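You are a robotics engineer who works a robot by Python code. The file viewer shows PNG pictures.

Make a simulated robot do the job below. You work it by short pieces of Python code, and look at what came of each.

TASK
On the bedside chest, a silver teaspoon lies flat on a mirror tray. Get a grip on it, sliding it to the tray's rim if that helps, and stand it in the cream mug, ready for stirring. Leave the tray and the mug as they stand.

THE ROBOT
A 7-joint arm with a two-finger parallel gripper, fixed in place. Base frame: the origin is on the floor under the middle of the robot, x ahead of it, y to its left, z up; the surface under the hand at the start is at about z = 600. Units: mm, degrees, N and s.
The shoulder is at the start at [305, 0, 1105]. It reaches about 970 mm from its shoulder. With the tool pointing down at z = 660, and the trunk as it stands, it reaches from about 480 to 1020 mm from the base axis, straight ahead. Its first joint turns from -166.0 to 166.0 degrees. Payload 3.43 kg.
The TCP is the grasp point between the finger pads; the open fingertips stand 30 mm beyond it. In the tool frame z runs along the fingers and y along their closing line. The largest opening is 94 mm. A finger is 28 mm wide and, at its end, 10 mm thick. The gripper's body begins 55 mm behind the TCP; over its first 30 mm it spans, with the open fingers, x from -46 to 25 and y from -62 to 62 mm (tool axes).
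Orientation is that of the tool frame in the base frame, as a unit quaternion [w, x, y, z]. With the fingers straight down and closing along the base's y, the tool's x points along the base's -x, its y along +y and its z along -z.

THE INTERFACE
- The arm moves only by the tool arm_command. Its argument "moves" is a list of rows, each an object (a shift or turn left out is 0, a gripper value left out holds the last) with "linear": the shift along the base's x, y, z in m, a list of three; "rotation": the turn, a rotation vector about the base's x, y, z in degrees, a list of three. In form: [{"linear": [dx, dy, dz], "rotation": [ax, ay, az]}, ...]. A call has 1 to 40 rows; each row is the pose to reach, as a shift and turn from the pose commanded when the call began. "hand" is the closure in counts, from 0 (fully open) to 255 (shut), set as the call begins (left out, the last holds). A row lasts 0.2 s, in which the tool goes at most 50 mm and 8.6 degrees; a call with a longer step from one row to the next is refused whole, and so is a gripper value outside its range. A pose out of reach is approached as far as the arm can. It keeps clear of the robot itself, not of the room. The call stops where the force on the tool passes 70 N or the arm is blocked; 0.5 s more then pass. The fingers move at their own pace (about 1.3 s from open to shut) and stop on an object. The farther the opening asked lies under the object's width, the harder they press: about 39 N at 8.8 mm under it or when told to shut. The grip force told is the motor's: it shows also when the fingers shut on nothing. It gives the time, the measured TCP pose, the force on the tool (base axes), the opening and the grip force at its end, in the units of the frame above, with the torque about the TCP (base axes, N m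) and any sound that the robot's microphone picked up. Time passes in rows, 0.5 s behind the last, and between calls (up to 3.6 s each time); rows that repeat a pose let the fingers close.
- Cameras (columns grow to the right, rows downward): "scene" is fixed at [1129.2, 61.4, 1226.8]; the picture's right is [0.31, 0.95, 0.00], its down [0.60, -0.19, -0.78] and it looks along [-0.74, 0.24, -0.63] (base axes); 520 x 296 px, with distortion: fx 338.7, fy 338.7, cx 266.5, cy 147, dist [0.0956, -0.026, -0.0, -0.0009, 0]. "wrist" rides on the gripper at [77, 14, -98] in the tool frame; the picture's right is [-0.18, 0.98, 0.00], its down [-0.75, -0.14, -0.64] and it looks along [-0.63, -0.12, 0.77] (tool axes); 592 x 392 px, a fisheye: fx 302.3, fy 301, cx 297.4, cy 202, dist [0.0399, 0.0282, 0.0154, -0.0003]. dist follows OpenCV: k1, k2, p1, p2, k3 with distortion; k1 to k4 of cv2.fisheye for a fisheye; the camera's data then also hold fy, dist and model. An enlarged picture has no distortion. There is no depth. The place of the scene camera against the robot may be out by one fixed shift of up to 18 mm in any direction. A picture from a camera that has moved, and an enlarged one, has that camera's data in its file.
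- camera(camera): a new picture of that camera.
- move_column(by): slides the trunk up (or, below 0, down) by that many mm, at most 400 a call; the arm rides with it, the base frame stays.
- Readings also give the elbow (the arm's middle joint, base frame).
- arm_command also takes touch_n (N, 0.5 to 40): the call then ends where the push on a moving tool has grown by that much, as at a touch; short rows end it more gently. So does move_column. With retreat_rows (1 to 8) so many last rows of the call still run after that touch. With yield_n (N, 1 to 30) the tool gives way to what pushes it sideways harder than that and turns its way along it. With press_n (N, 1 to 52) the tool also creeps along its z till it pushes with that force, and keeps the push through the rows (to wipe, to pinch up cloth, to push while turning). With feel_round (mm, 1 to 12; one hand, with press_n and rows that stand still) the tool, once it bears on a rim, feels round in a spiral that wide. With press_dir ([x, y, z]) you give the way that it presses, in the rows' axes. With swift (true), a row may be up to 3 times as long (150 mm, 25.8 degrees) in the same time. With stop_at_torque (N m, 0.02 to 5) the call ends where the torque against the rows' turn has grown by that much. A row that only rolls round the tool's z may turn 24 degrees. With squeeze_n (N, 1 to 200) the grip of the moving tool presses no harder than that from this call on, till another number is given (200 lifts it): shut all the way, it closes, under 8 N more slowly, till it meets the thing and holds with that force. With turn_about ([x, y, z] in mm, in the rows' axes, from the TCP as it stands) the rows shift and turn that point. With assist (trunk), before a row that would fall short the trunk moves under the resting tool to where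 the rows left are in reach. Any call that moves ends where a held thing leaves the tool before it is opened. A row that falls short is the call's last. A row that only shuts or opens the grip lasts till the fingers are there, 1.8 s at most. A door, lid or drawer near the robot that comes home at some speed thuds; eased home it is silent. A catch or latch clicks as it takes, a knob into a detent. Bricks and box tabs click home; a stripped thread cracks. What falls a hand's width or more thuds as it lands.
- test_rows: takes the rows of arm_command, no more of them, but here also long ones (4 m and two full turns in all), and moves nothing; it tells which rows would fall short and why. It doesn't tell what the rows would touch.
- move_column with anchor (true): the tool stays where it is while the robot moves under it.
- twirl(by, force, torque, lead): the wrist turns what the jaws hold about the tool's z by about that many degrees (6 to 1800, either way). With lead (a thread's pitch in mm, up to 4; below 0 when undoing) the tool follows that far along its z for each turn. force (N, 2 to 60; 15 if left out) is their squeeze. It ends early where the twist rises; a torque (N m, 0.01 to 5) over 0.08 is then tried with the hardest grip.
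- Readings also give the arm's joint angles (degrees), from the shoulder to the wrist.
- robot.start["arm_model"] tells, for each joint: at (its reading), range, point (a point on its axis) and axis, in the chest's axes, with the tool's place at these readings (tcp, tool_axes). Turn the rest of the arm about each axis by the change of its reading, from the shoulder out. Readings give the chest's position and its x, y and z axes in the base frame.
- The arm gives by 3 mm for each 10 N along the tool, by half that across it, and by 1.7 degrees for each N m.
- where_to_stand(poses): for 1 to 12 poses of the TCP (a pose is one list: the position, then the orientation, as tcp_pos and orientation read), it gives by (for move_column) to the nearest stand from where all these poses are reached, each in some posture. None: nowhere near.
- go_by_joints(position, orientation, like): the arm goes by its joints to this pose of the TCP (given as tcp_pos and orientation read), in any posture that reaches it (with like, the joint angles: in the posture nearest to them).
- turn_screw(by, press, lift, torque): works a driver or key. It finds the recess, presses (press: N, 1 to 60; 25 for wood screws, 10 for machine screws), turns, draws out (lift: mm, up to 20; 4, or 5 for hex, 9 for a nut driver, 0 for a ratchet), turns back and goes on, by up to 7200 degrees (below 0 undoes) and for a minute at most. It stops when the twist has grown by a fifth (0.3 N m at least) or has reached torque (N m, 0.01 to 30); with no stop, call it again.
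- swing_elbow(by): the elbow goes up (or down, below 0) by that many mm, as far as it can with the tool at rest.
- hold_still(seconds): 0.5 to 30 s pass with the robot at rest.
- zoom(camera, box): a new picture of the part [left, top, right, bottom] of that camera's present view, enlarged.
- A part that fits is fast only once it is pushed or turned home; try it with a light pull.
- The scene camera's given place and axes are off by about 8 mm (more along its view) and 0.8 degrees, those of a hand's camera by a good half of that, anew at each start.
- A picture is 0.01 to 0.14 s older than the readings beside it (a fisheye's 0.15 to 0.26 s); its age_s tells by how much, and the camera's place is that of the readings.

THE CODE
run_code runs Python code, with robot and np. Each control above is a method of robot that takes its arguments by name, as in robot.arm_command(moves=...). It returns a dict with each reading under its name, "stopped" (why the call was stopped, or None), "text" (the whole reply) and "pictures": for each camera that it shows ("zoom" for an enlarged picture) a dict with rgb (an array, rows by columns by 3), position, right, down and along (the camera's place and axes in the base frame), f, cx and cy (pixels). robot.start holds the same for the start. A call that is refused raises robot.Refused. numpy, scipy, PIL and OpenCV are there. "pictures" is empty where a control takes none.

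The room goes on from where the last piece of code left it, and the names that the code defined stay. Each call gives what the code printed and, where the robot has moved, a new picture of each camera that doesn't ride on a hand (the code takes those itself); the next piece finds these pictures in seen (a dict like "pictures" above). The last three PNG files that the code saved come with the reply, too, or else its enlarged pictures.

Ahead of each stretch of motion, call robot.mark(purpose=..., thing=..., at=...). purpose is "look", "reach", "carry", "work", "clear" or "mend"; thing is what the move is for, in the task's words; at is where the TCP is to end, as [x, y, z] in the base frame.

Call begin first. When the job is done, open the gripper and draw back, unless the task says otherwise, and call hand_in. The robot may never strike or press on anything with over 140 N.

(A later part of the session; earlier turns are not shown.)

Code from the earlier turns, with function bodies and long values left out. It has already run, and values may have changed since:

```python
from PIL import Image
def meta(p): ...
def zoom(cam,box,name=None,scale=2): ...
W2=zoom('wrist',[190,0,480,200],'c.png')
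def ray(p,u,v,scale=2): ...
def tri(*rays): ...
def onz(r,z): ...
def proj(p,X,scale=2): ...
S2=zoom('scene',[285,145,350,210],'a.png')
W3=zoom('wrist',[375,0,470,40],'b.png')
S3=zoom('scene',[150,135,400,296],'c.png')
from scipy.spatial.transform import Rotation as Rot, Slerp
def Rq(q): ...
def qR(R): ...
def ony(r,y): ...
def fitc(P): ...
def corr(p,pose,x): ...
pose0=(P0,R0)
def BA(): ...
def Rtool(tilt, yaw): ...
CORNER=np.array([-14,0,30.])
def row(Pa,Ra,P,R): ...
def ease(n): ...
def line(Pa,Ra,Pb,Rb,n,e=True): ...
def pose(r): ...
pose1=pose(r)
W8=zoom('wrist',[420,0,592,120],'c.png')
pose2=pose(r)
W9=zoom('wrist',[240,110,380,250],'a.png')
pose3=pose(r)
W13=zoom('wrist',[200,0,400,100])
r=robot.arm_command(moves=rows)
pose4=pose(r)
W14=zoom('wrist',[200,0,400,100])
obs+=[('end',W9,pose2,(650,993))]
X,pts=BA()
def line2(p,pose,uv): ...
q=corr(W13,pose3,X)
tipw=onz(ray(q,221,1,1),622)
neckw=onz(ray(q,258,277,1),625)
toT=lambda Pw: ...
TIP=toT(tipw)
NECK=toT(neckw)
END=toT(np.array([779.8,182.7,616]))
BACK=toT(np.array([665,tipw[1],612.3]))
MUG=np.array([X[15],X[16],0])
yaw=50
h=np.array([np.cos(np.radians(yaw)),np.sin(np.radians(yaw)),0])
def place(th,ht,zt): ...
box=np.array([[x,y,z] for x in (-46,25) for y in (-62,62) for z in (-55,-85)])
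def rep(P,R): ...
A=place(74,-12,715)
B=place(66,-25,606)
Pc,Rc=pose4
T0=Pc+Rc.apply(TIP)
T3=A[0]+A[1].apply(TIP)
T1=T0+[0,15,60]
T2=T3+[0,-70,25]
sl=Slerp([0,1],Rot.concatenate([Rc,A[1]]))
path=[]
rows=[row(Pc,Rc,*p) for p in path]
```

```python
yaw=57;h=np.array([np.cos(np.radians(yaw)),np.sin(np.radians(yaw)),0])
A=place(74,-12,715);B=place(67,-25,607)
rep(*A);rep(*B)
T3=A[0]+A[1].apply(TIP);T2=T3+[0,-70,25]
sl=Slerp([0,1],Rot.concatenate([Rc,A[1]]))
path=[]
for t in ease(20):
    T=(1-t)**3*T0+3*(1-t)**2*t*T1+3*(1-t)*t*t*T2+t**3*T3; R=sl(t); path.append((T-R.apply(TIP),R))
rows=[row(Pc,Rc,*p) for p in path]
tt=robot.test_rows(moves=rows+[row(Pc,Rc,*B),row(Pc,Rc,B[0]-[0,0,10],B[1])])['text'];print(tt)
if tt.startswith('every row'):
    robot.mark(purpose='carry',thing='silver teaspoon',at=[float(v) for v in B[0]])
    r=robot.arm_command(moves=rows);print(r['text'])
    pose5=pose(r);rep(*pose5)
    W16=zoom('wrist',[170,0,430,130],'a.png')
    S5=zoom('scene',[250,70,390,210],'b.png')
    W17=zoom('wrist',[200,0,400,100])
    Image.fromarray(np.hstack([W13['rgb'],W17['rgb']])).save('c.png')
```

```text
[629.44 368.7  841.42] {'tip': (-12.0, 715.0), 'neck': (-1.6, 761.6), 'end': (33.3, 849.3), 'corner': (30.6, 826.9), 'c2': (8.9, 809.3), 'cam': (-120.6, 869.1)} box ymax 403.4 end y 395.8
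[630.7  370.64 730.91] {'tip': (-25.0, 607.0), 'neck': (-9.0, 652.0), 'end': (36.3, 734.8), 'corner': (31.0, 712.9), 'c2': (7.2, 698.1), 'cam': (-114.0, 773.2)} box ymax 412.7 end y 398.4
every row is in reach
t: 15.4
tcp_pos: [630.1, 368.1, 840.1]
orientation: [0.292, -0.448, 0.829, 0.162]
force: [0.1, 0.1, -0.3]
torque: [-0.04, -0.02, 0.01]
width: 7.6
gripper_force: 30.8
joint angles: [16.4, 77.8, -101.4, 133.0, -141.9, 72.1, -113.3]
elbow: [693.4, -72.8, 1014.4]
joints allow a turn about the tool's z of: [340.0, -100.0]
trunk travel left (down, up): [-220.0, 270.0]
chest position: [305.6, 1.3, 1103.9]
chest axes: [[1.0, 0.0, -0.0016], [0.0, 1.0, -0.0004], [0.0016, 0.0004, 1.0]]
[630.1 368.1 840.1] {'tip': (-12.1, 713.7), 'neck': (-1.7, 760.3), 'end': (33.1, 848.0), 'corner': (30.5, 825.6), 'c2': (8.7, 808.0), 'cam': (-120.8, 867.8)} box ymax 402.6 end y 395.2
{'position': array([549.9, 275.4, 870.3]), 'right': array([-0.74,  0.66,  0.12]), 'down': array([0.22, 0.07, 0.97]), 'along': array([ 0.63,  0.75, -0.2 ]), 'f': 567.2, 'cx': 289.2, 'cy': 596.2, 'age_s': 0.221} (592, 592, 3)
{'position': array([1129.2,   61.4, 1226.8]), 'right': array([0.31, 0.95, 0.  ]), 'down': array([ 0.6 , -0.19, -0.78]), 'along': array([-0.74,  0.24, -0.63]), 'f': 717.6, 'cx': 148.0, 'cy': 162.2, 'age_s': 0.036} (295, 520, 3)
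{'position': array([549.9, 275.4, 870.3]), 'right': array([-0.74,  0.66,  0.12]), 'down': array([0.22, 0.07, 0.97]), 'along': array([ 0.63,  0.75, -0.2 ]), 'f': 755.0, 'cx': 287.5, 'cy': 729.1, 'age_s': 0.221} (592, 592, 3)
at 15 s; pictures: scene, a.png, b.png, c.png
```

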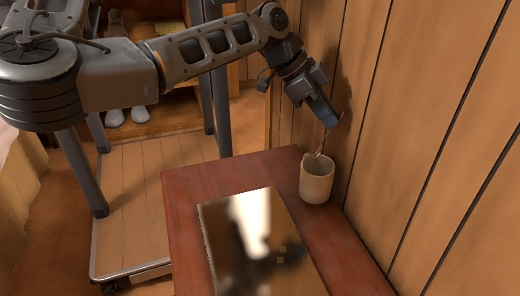

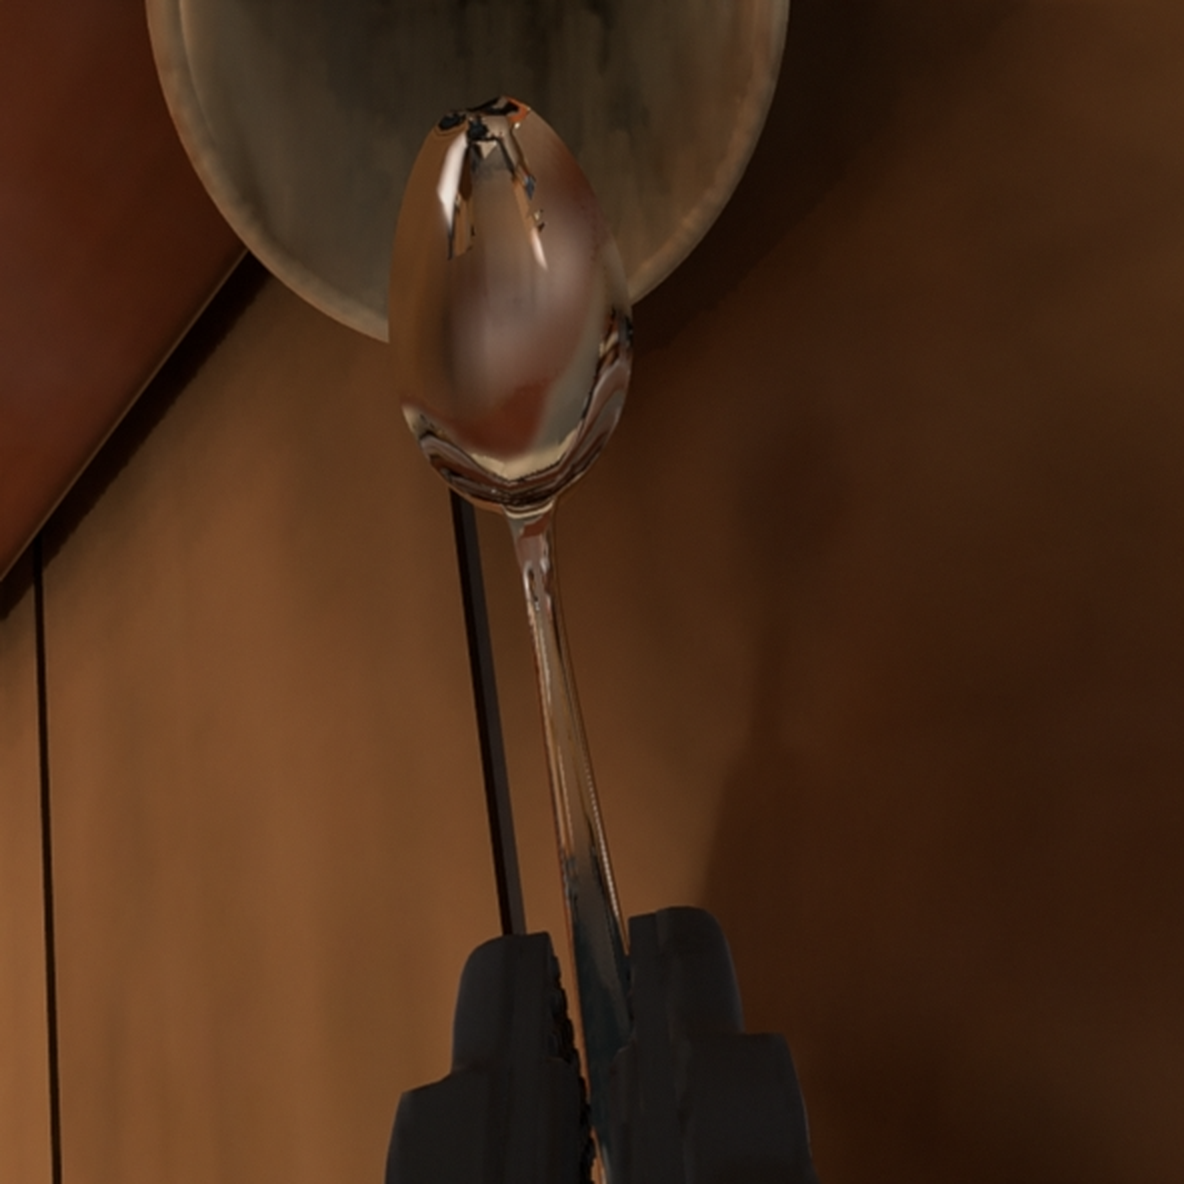

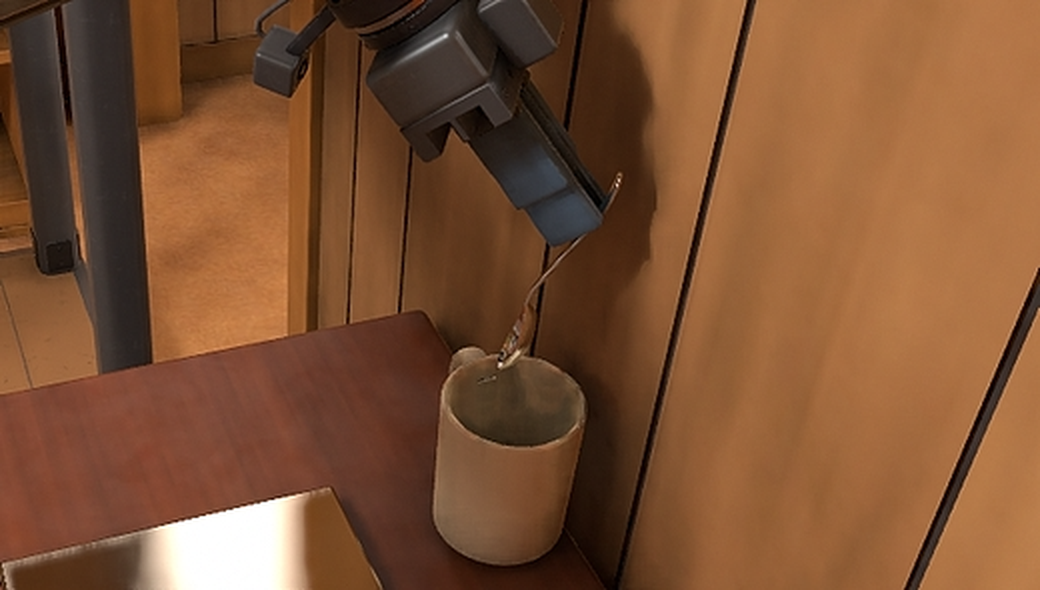

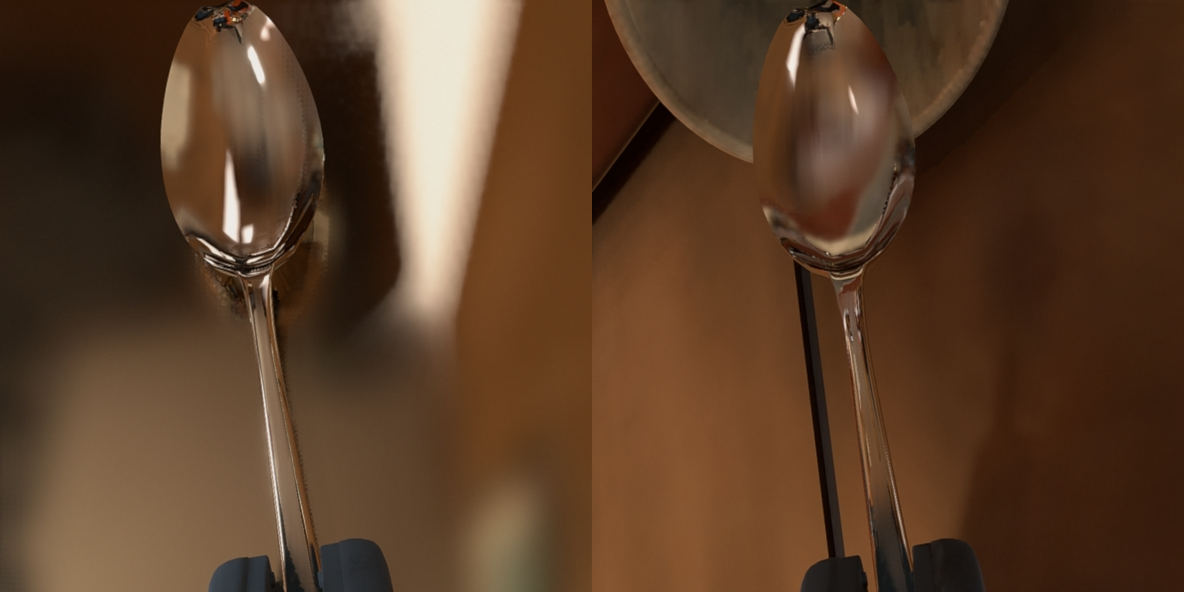

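```python
q=corr(W16,pose5,X)
L=[(147,10),(160,100),(195,185),(245,252),(320,313),(380,340),(640,297),(700,238),(750,155),(780,70),(789,10)]
for z in (690,694,698): print(z,fitc([onz(ray(q,*uv),z) for uv in L]))
qs=corr(S5,None,X)
print('tip',tri(ray(q,478,101),ray(qs,503,367)),pose5[0]+pose5[1].apply(TIP))
print(proj(qs,pose5[0]+pose5[1].apply([TIP,NECK,END,CORNER])))
```

```text
690 (array([628.7, 370.9]), np.float64(41.9), np.float64(0.3))
694 (array([627.1, 368.8]), np.float64(41.0), np.float64(0.28))
698 (array([625.4, 366.7]), np.float64(40.0), np.float64(0.27))
tip (array([620.4, 361.3, 716. ]), [1.4, 1.4]) [621.31 358.52 713.68]
[[496.26 373.7 ]
 [524.94 310.16]
 [618.32 179.64]
 [605.85 217.36]]
at 15 s; pictures: none, as the robot has not moved
```

```python
MUG=np.array([627.3,368.3,0])
P5,R5=pose5
rows=[]
n=19
for i in range(1,n+1):
    t=i/n
    rows.append(row(P5,R5,*place(74-8*t,-12-13*t,713.7+(618-713.7)*t)))
for z in [615.5]+list(np.arange(614,598,-1.2)):
    rows.append(row(P5,R5,*place(66,-25,z)))
print(len(rows))
r=robot.arm_command(moves=rows,touch_n=1.8);print(r['text'])
pose6=pose(r);rep(*pose6)
W18=zoom('wrist',[150,0,450,260],'a.png')
S6=zoom('scene',[270,115,370,210],'b.png')
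```

```text
34
t: 22.4
tcp_pos: [630.4, 373.3, 727.8]
orientation: [0.238, -0.459, 0.846, 0.128]
force: [-0.6, 0.0, 0.6]
torque: [-0.02, -0.01, 0.04]
width: 7.6
gripper_force: 29.8
joint angles: [13.8, 71.3, -110.8, 122.3, -145.1, 67.7, -116.2]
elbow: [680.4, -57.5, 962.3]
joints allow a turn about the tool's z of: [340.0, -110.0]
trunk travel left (down, up): [-220.0, 270.0]
chest position: [305.6, 1.4, 1103.5]
chest axes: [[1.0, 0.0, -0.0015], [0.0, 1.0, -0.0004], [0.0015, 0.0004, 1.0]]
stopped in row 32: the force on the tool changed by as much as was asked; the commanded pose now lies on the row's line, as far along as the tool got
[630.4 373.3 727.8] {'tip': (-23.7, 604.2), 'neck': (-7.1, 649.1), 'end': (39.0, 731.3), 'corner': (33.5, 709.5), 'c2': (9.5, 694.9), 'cam': (-110.9, 771.4)} box ymax 416.1 end y 401.0
{'position': array([555. , 282.9, 770.8]), 'right': array([-0.74,  0.67,  0.09]), 'down': array([0.29, 0.18, 0.94]), 'along': array([ 0.61,  0.72, -0.33]), 'f': 482.0, 'cx': 289.9, 'cy': 445.7, 'age_s': 0.21} (592, 592, 3)
{'position': array([1129.2,   61.4, 1226.8]), 'right': array([0.31, 0.95, 0.  ]), 'down': array([ 0.6 , -0.19, -0.78]), 'along': array([-0.74,  0.24, -0.63]), 'f': 1055.4, 'cx': 94.4, 'cy': 99.6, 'age_s': 0.024} (295, 520, 3)
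at 22 s; pictures: scene, a.png, b.png
```

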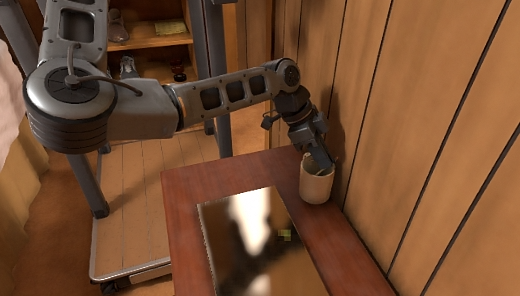

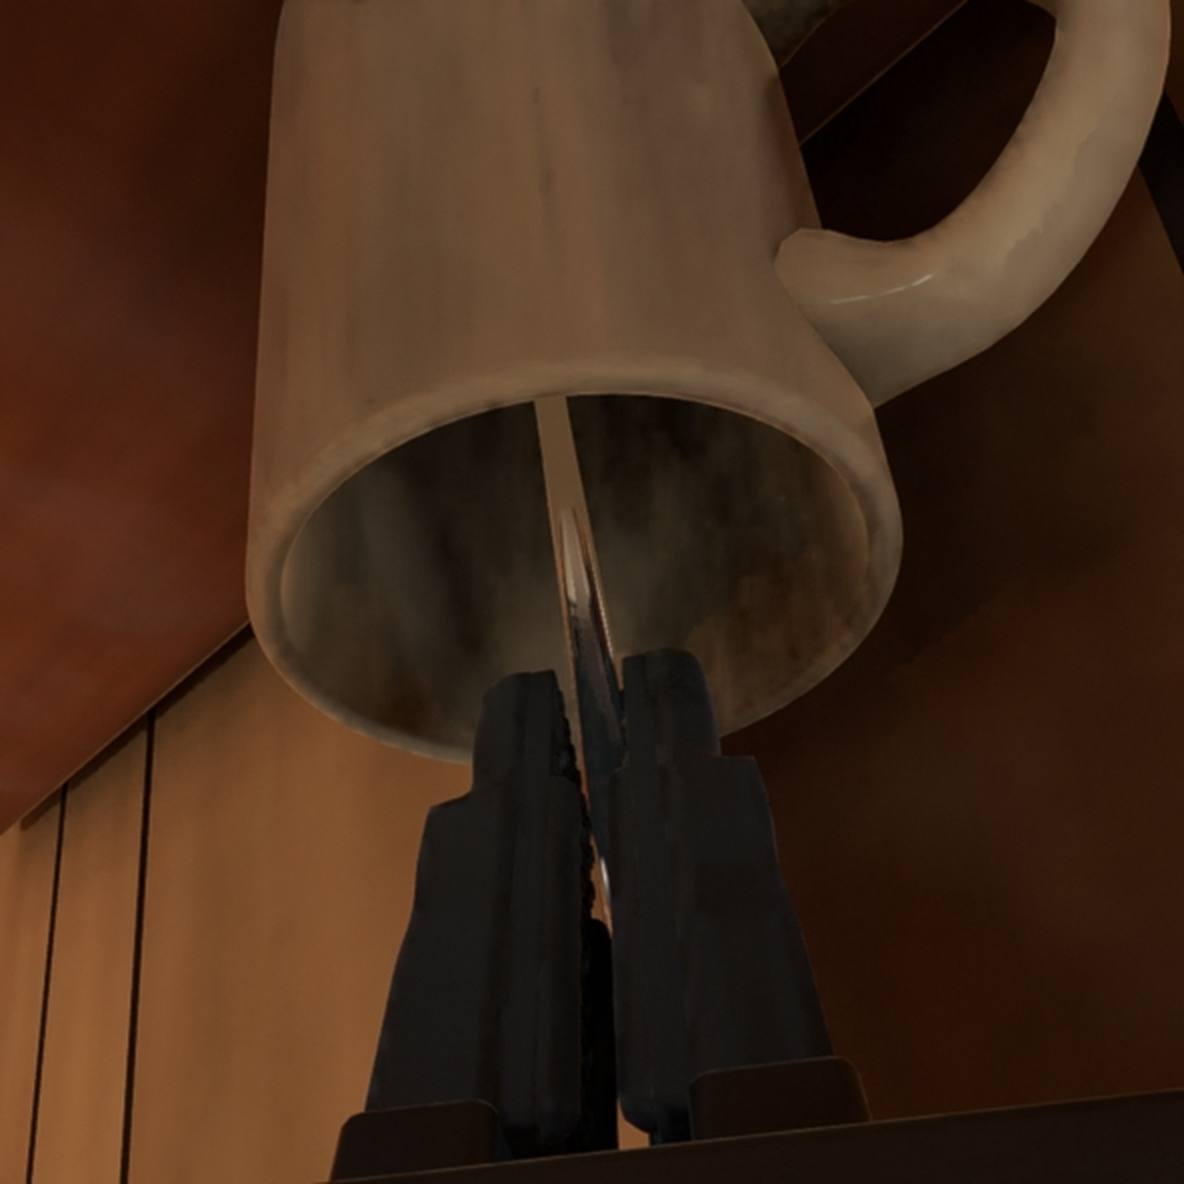

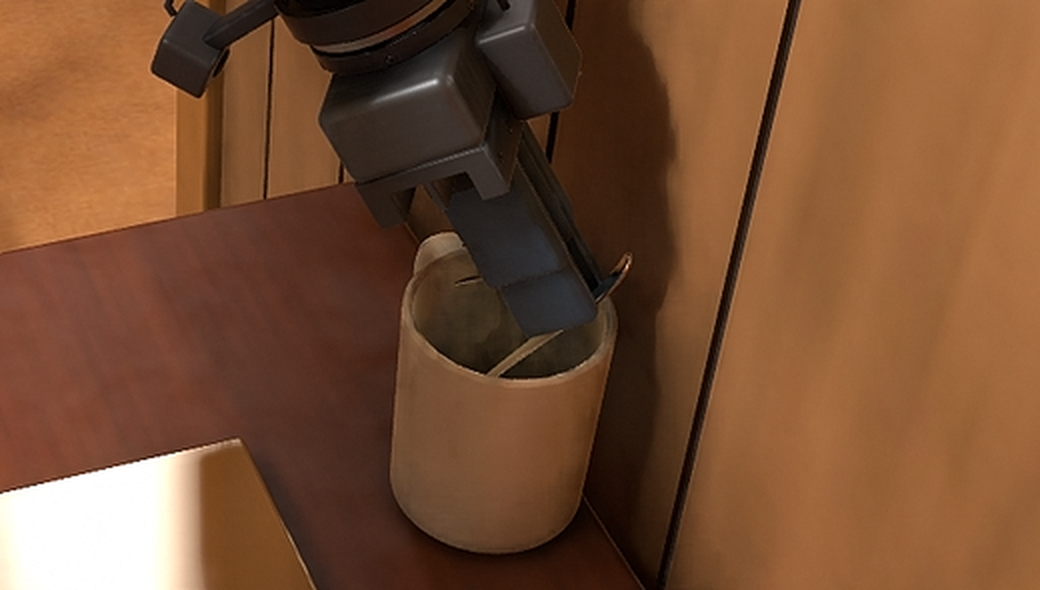

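```python
P6,R6=pose6
Pend=P6+np.array([-15,-85,130.])
robot.mark(purpose='clear',thing='silver teaspoon',at=[float(v) for v in Pend])
r=robot.arm_command(moves=[{'linear':[0,0,0]}]*2,hand=188);print(r['text'])
W19=zoom('wrist',[150,0,450,260],'a.png')
S7=zoom('scene',[270,115,370,210],'b.png')
print(robot.test_rows(moves=[row(P6,R6,P6+[-6,-14,40],R6),row(P6,R6,Pend,R6)])['text'])
```

```text
t: 23.3
tcp_pos: [630.5, 372.0, 728.4]
orientation: [0.237, -0.459, 0.847, 0.127]
force: [-1.2, 0.5, 0.0]
mean force: [-0.13, -0.08, -0.1]
torque: [0.05, 0.0, -0.01]
width: 24.6
gripper_force: 0.1
joint angles: [13.8, 71.4, -110.8, 122.3, -144.9, 67.7, -116.3]
elbow: [680.2, -56.2, 964.0]
joints allow a turn about the tool's z of: [340.0, -110.0]
trunk travel left (down, up): [-220.0, 270.0]
chest position: [305.6, 1.4, 1103.6]
chest axes: [[1.0, 0.0, -0.0015], [0.0, 1.0, -0.0004], [0.0015, 0.0004, 1.0]]
{'position': array([555.6, 282.1, 772.7]), 'right': array([-0.74,  0.67,  0.1 ]), 'down': array([0.29, 0.18, 0.94]), 'along': array([ 0.61,  0.72, -0.33]), 'f': 482.0, 'cx': 289.9, 'cy': 445.7, 'age_s': 0.224} (592, 592, 3)
{'position': array([1129.2,   61.4, 1226.8]), 'right': array([0.31, 0.95, 0.  ]), 'down': array([ 0.6 , -0.19, -0.78]), 'along': array([-0.74,  0.24, -0.63]), 'f': 1055.4, 'cx': 94.4, 'cy': 99.6, 'age_s': 0.039} (295, 520, 3)
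every row is in reach
at 23 s; pictures: scene, a.png, b.png
```

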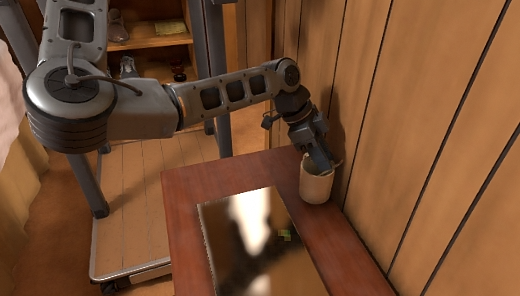

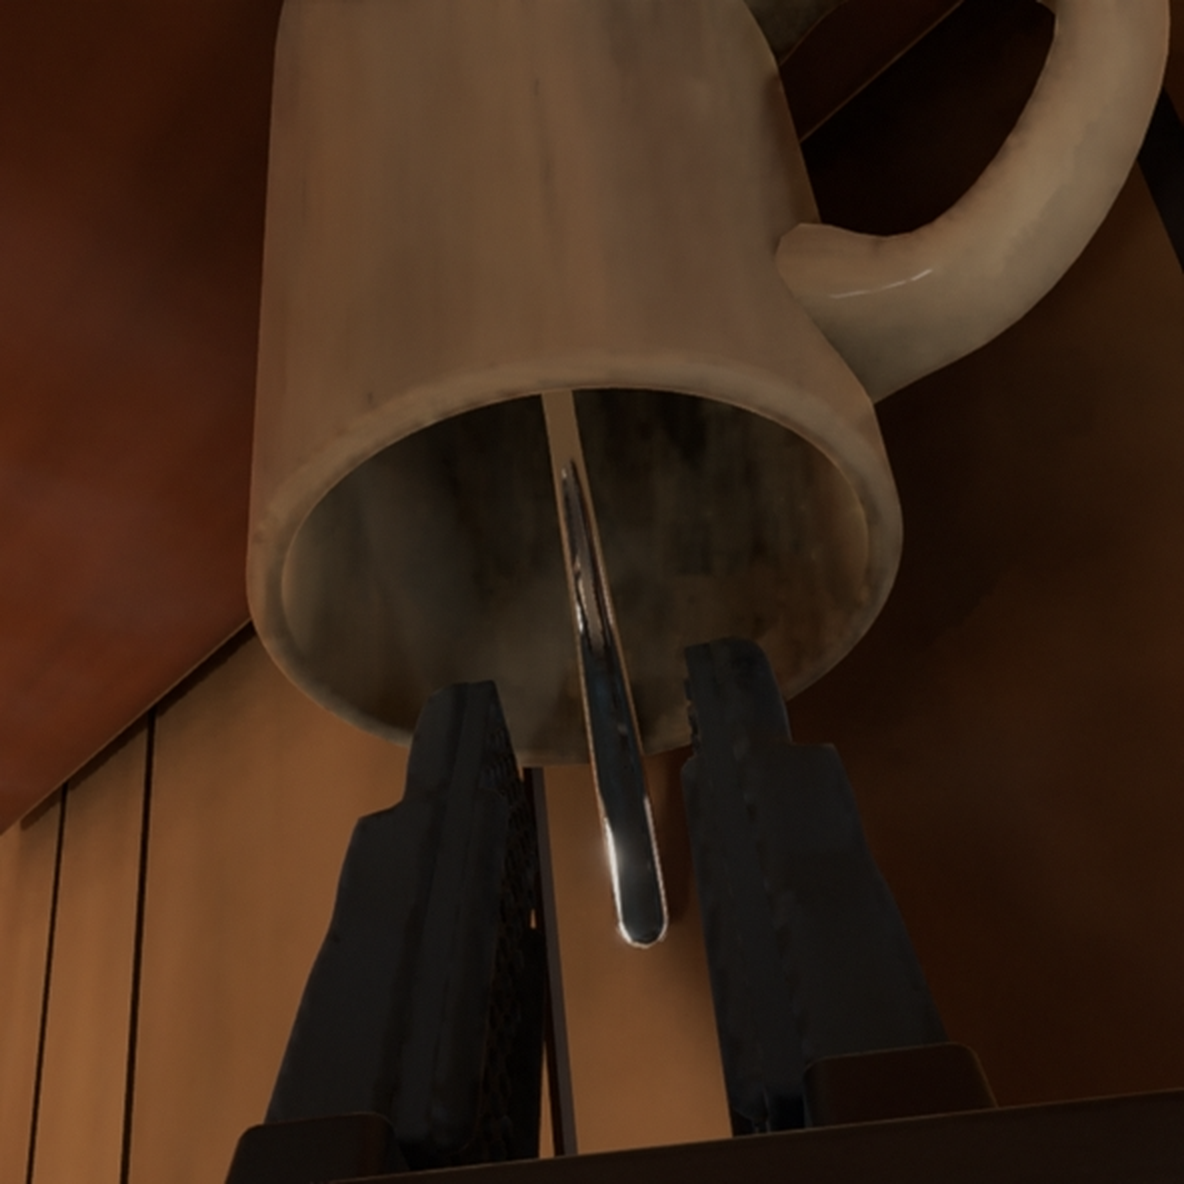

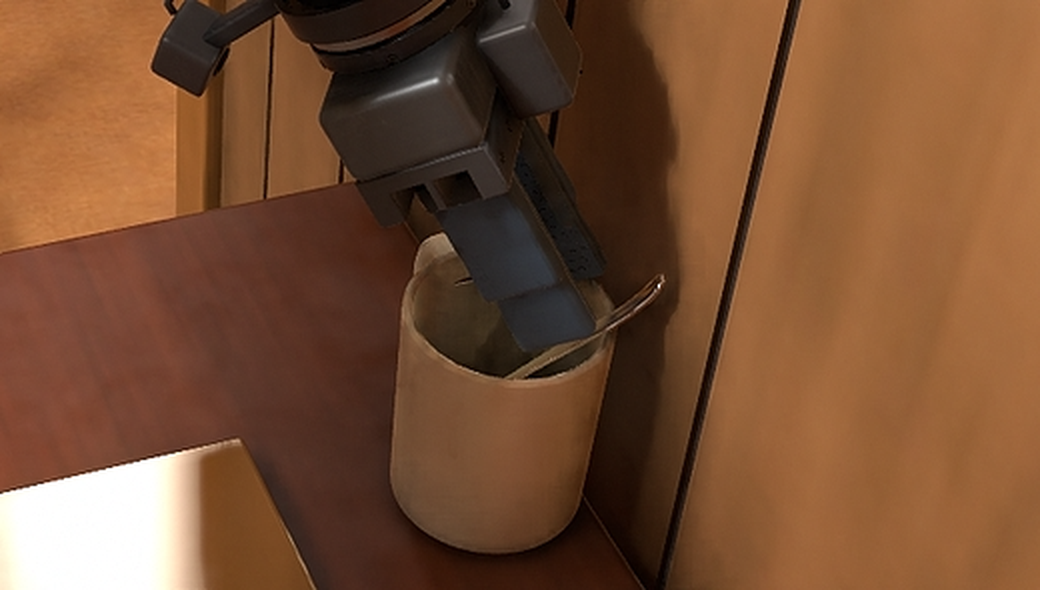

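```python
offs=[(-2,-5,13),(-5,-14,33),(-8,-28,58),(-11,-45,83),(-13,-62,104),(-14,-76,120),(-15,-83,128),(-15,-85,130)]
r=robot.arm_command(moves=[{'linear':[v/1000 for v in o]} for o in offs],hand=0);print(r['text'])
S8=zoom('scene',[285,145,350,210],'a.png')
S9=zoom('scene',[150,135,400,296])
Image.fromarray(np.vstack([S3['rgb'],S9['rgb']])).resize((1040,1180),Image.LANCZOS).save('b.png')
W20=zoom('wrist',[200,0,420,90],'c.png')
```

```text
t: 25.2
tcp_pos: [615.7, 287.8, 859.3]
orientation: [0.235, -0.459, 0.848, 0.126]
force: [-0.5, 0.7, -0.1]
torque: [0.0, -0.01, -0.01]
width: 93.9
gripper_force: 0.1
joint angles: [25.4, 83.9, -100.3, 141.4, -129.4, 73.7, -115.9]
elbow: [681.8, -136.7, 1054.2]
joints allow a turn about the tool's z of: [330.0, -80.0]
trunk travel left (down, up): [-220.0, 270.0]
chest position: [306.6, 0.6, 1102.6]
chest axes: [[1.0, 0.0, -0.0015], [0.0, 1.0, -0.0002], [0.0015, 0.0002, 1.0]]
{'position': array([1129.2,   61.4, 1226.8]), 'right': array([0.31, 0.95, 0.  ]), 'down': array([ 0.6 , -0.19, -0.78]), 'along': array([-0.74,  0.24, -0.63]), 'f': 1543.8, 'cx': 28.3, 'cy': 9.0, 'age_s': 0.048} (295, 520, 3)
{'position': array([1129.2,   61.4, 1226.8]), 'right': array([0.31, 0.95, 0.  ]), 'down': array([ 0.6 , -0.19, -0.78]), 'along': array([-0.74,  0.24, -0.63]), 'f': 631.0, 'cx': 244.4, 'cy': 22.2, 'age_s': 0.048} (295, 520, 3)
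{'position': array([538.4, 197.4, 903.1]), 'right': array([-0.74,  0.67,  0.09]), 'down': array([0.29, 0.19, 0.94]), 'along': array([ 0.61,  0.72, -0.33]), 'f': 680.2, 'cx': 259.1, 'cy': 703.1, 'age_s': 0.2} (592, 592, 3)
at 25 s; pictures: scene, a.png, b.png, c.png
```

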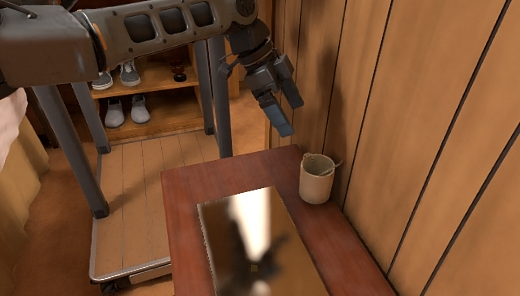

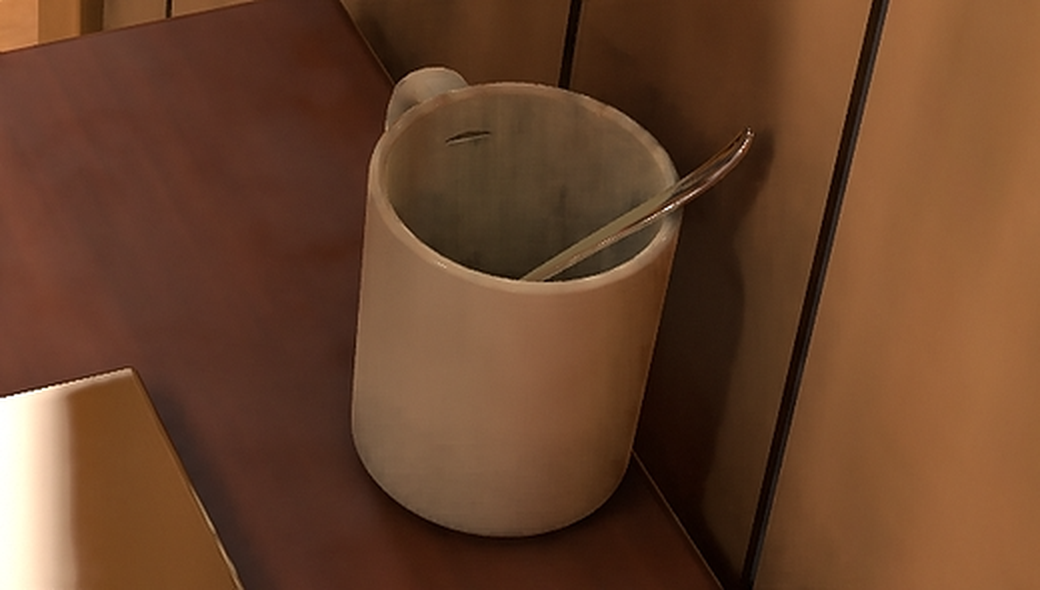

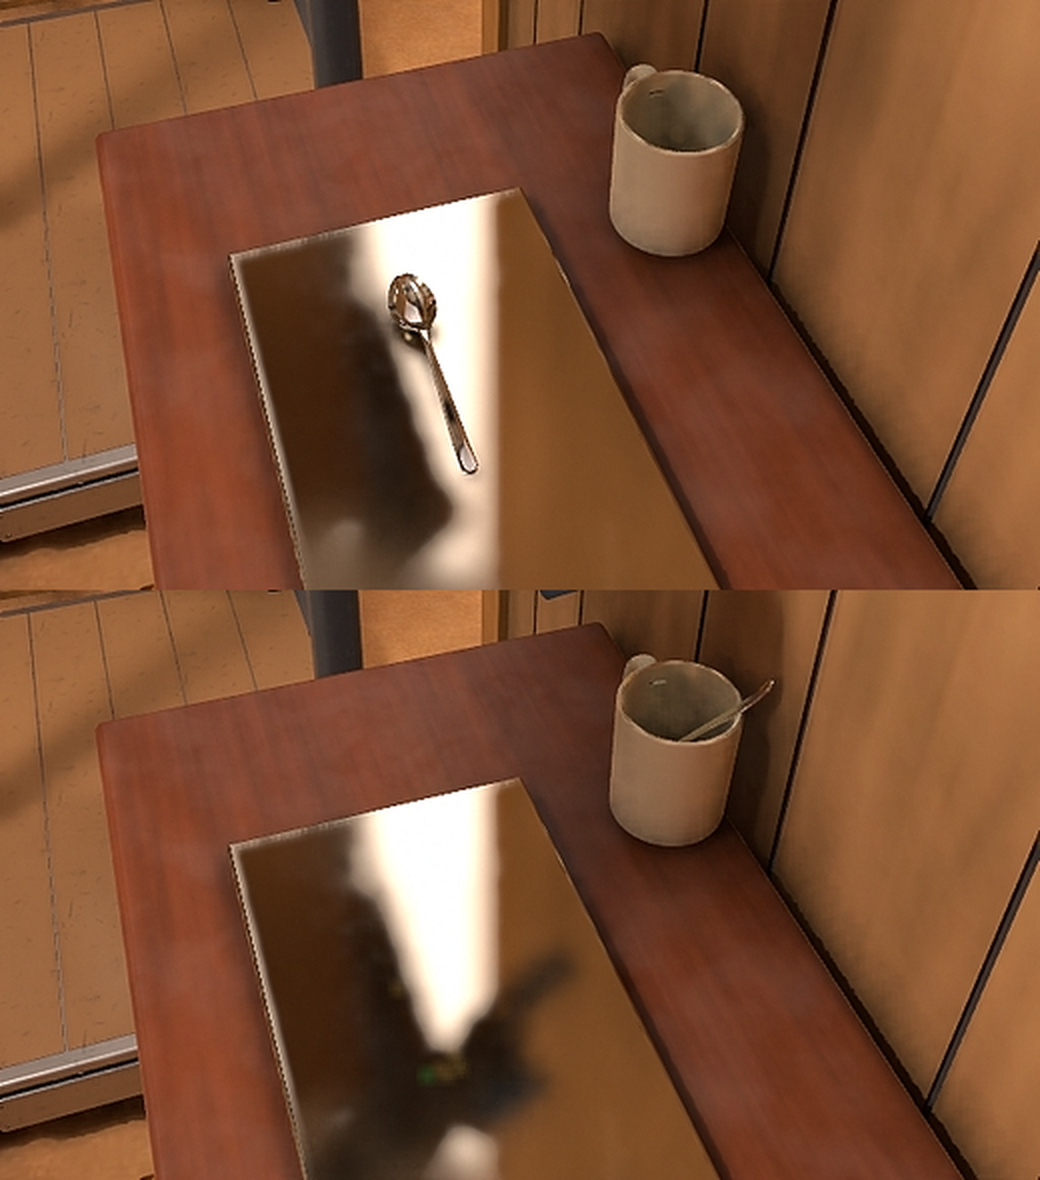

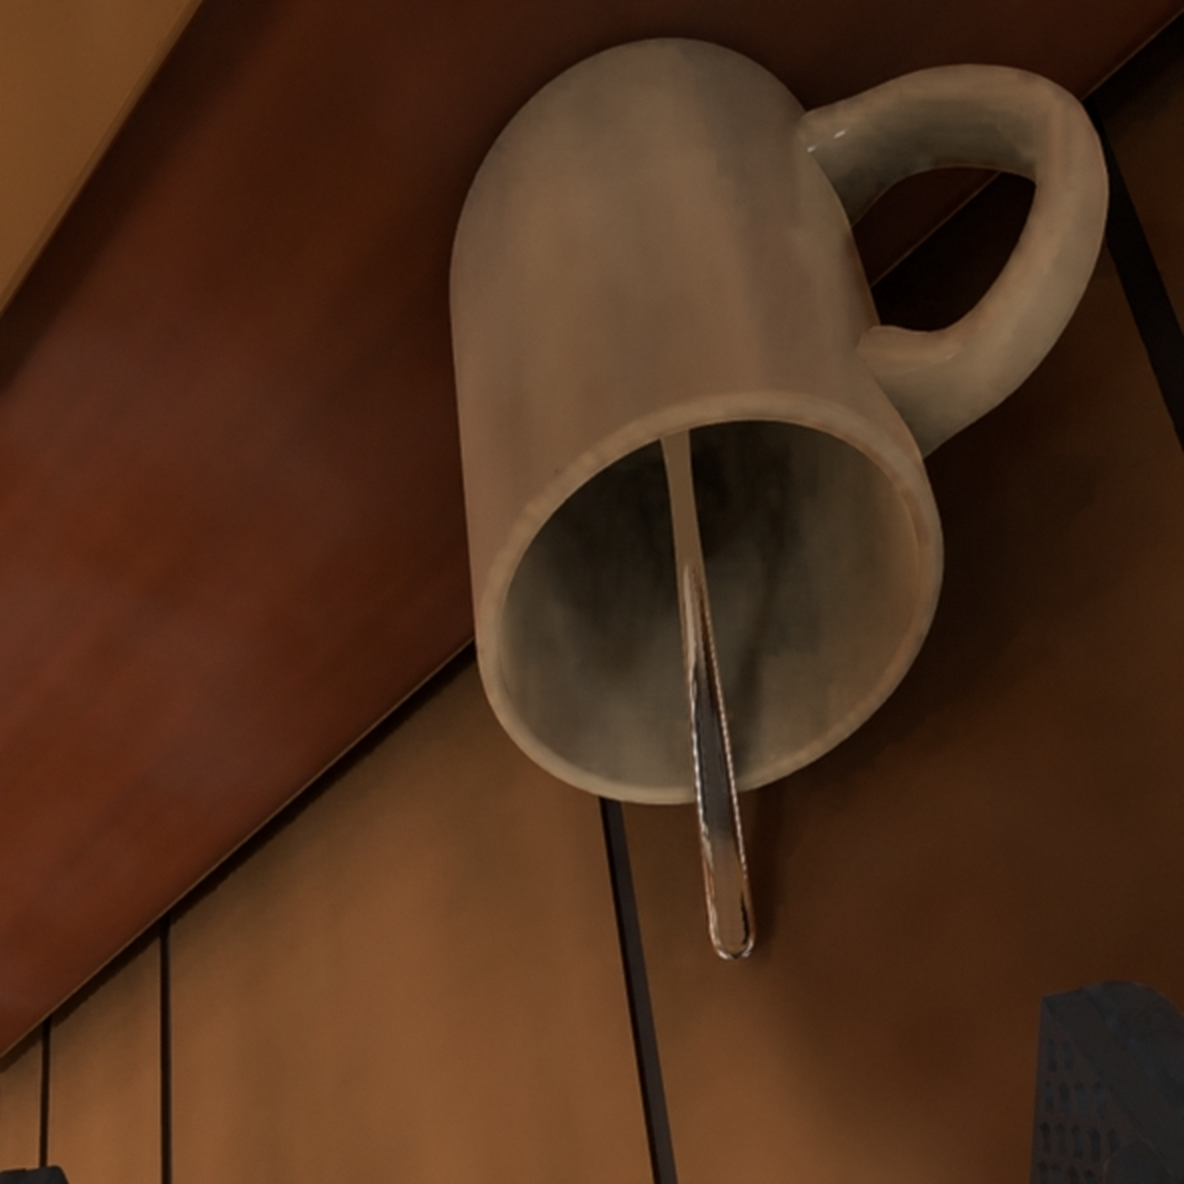

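Request:
hand_in()

```text
Handed in.
```

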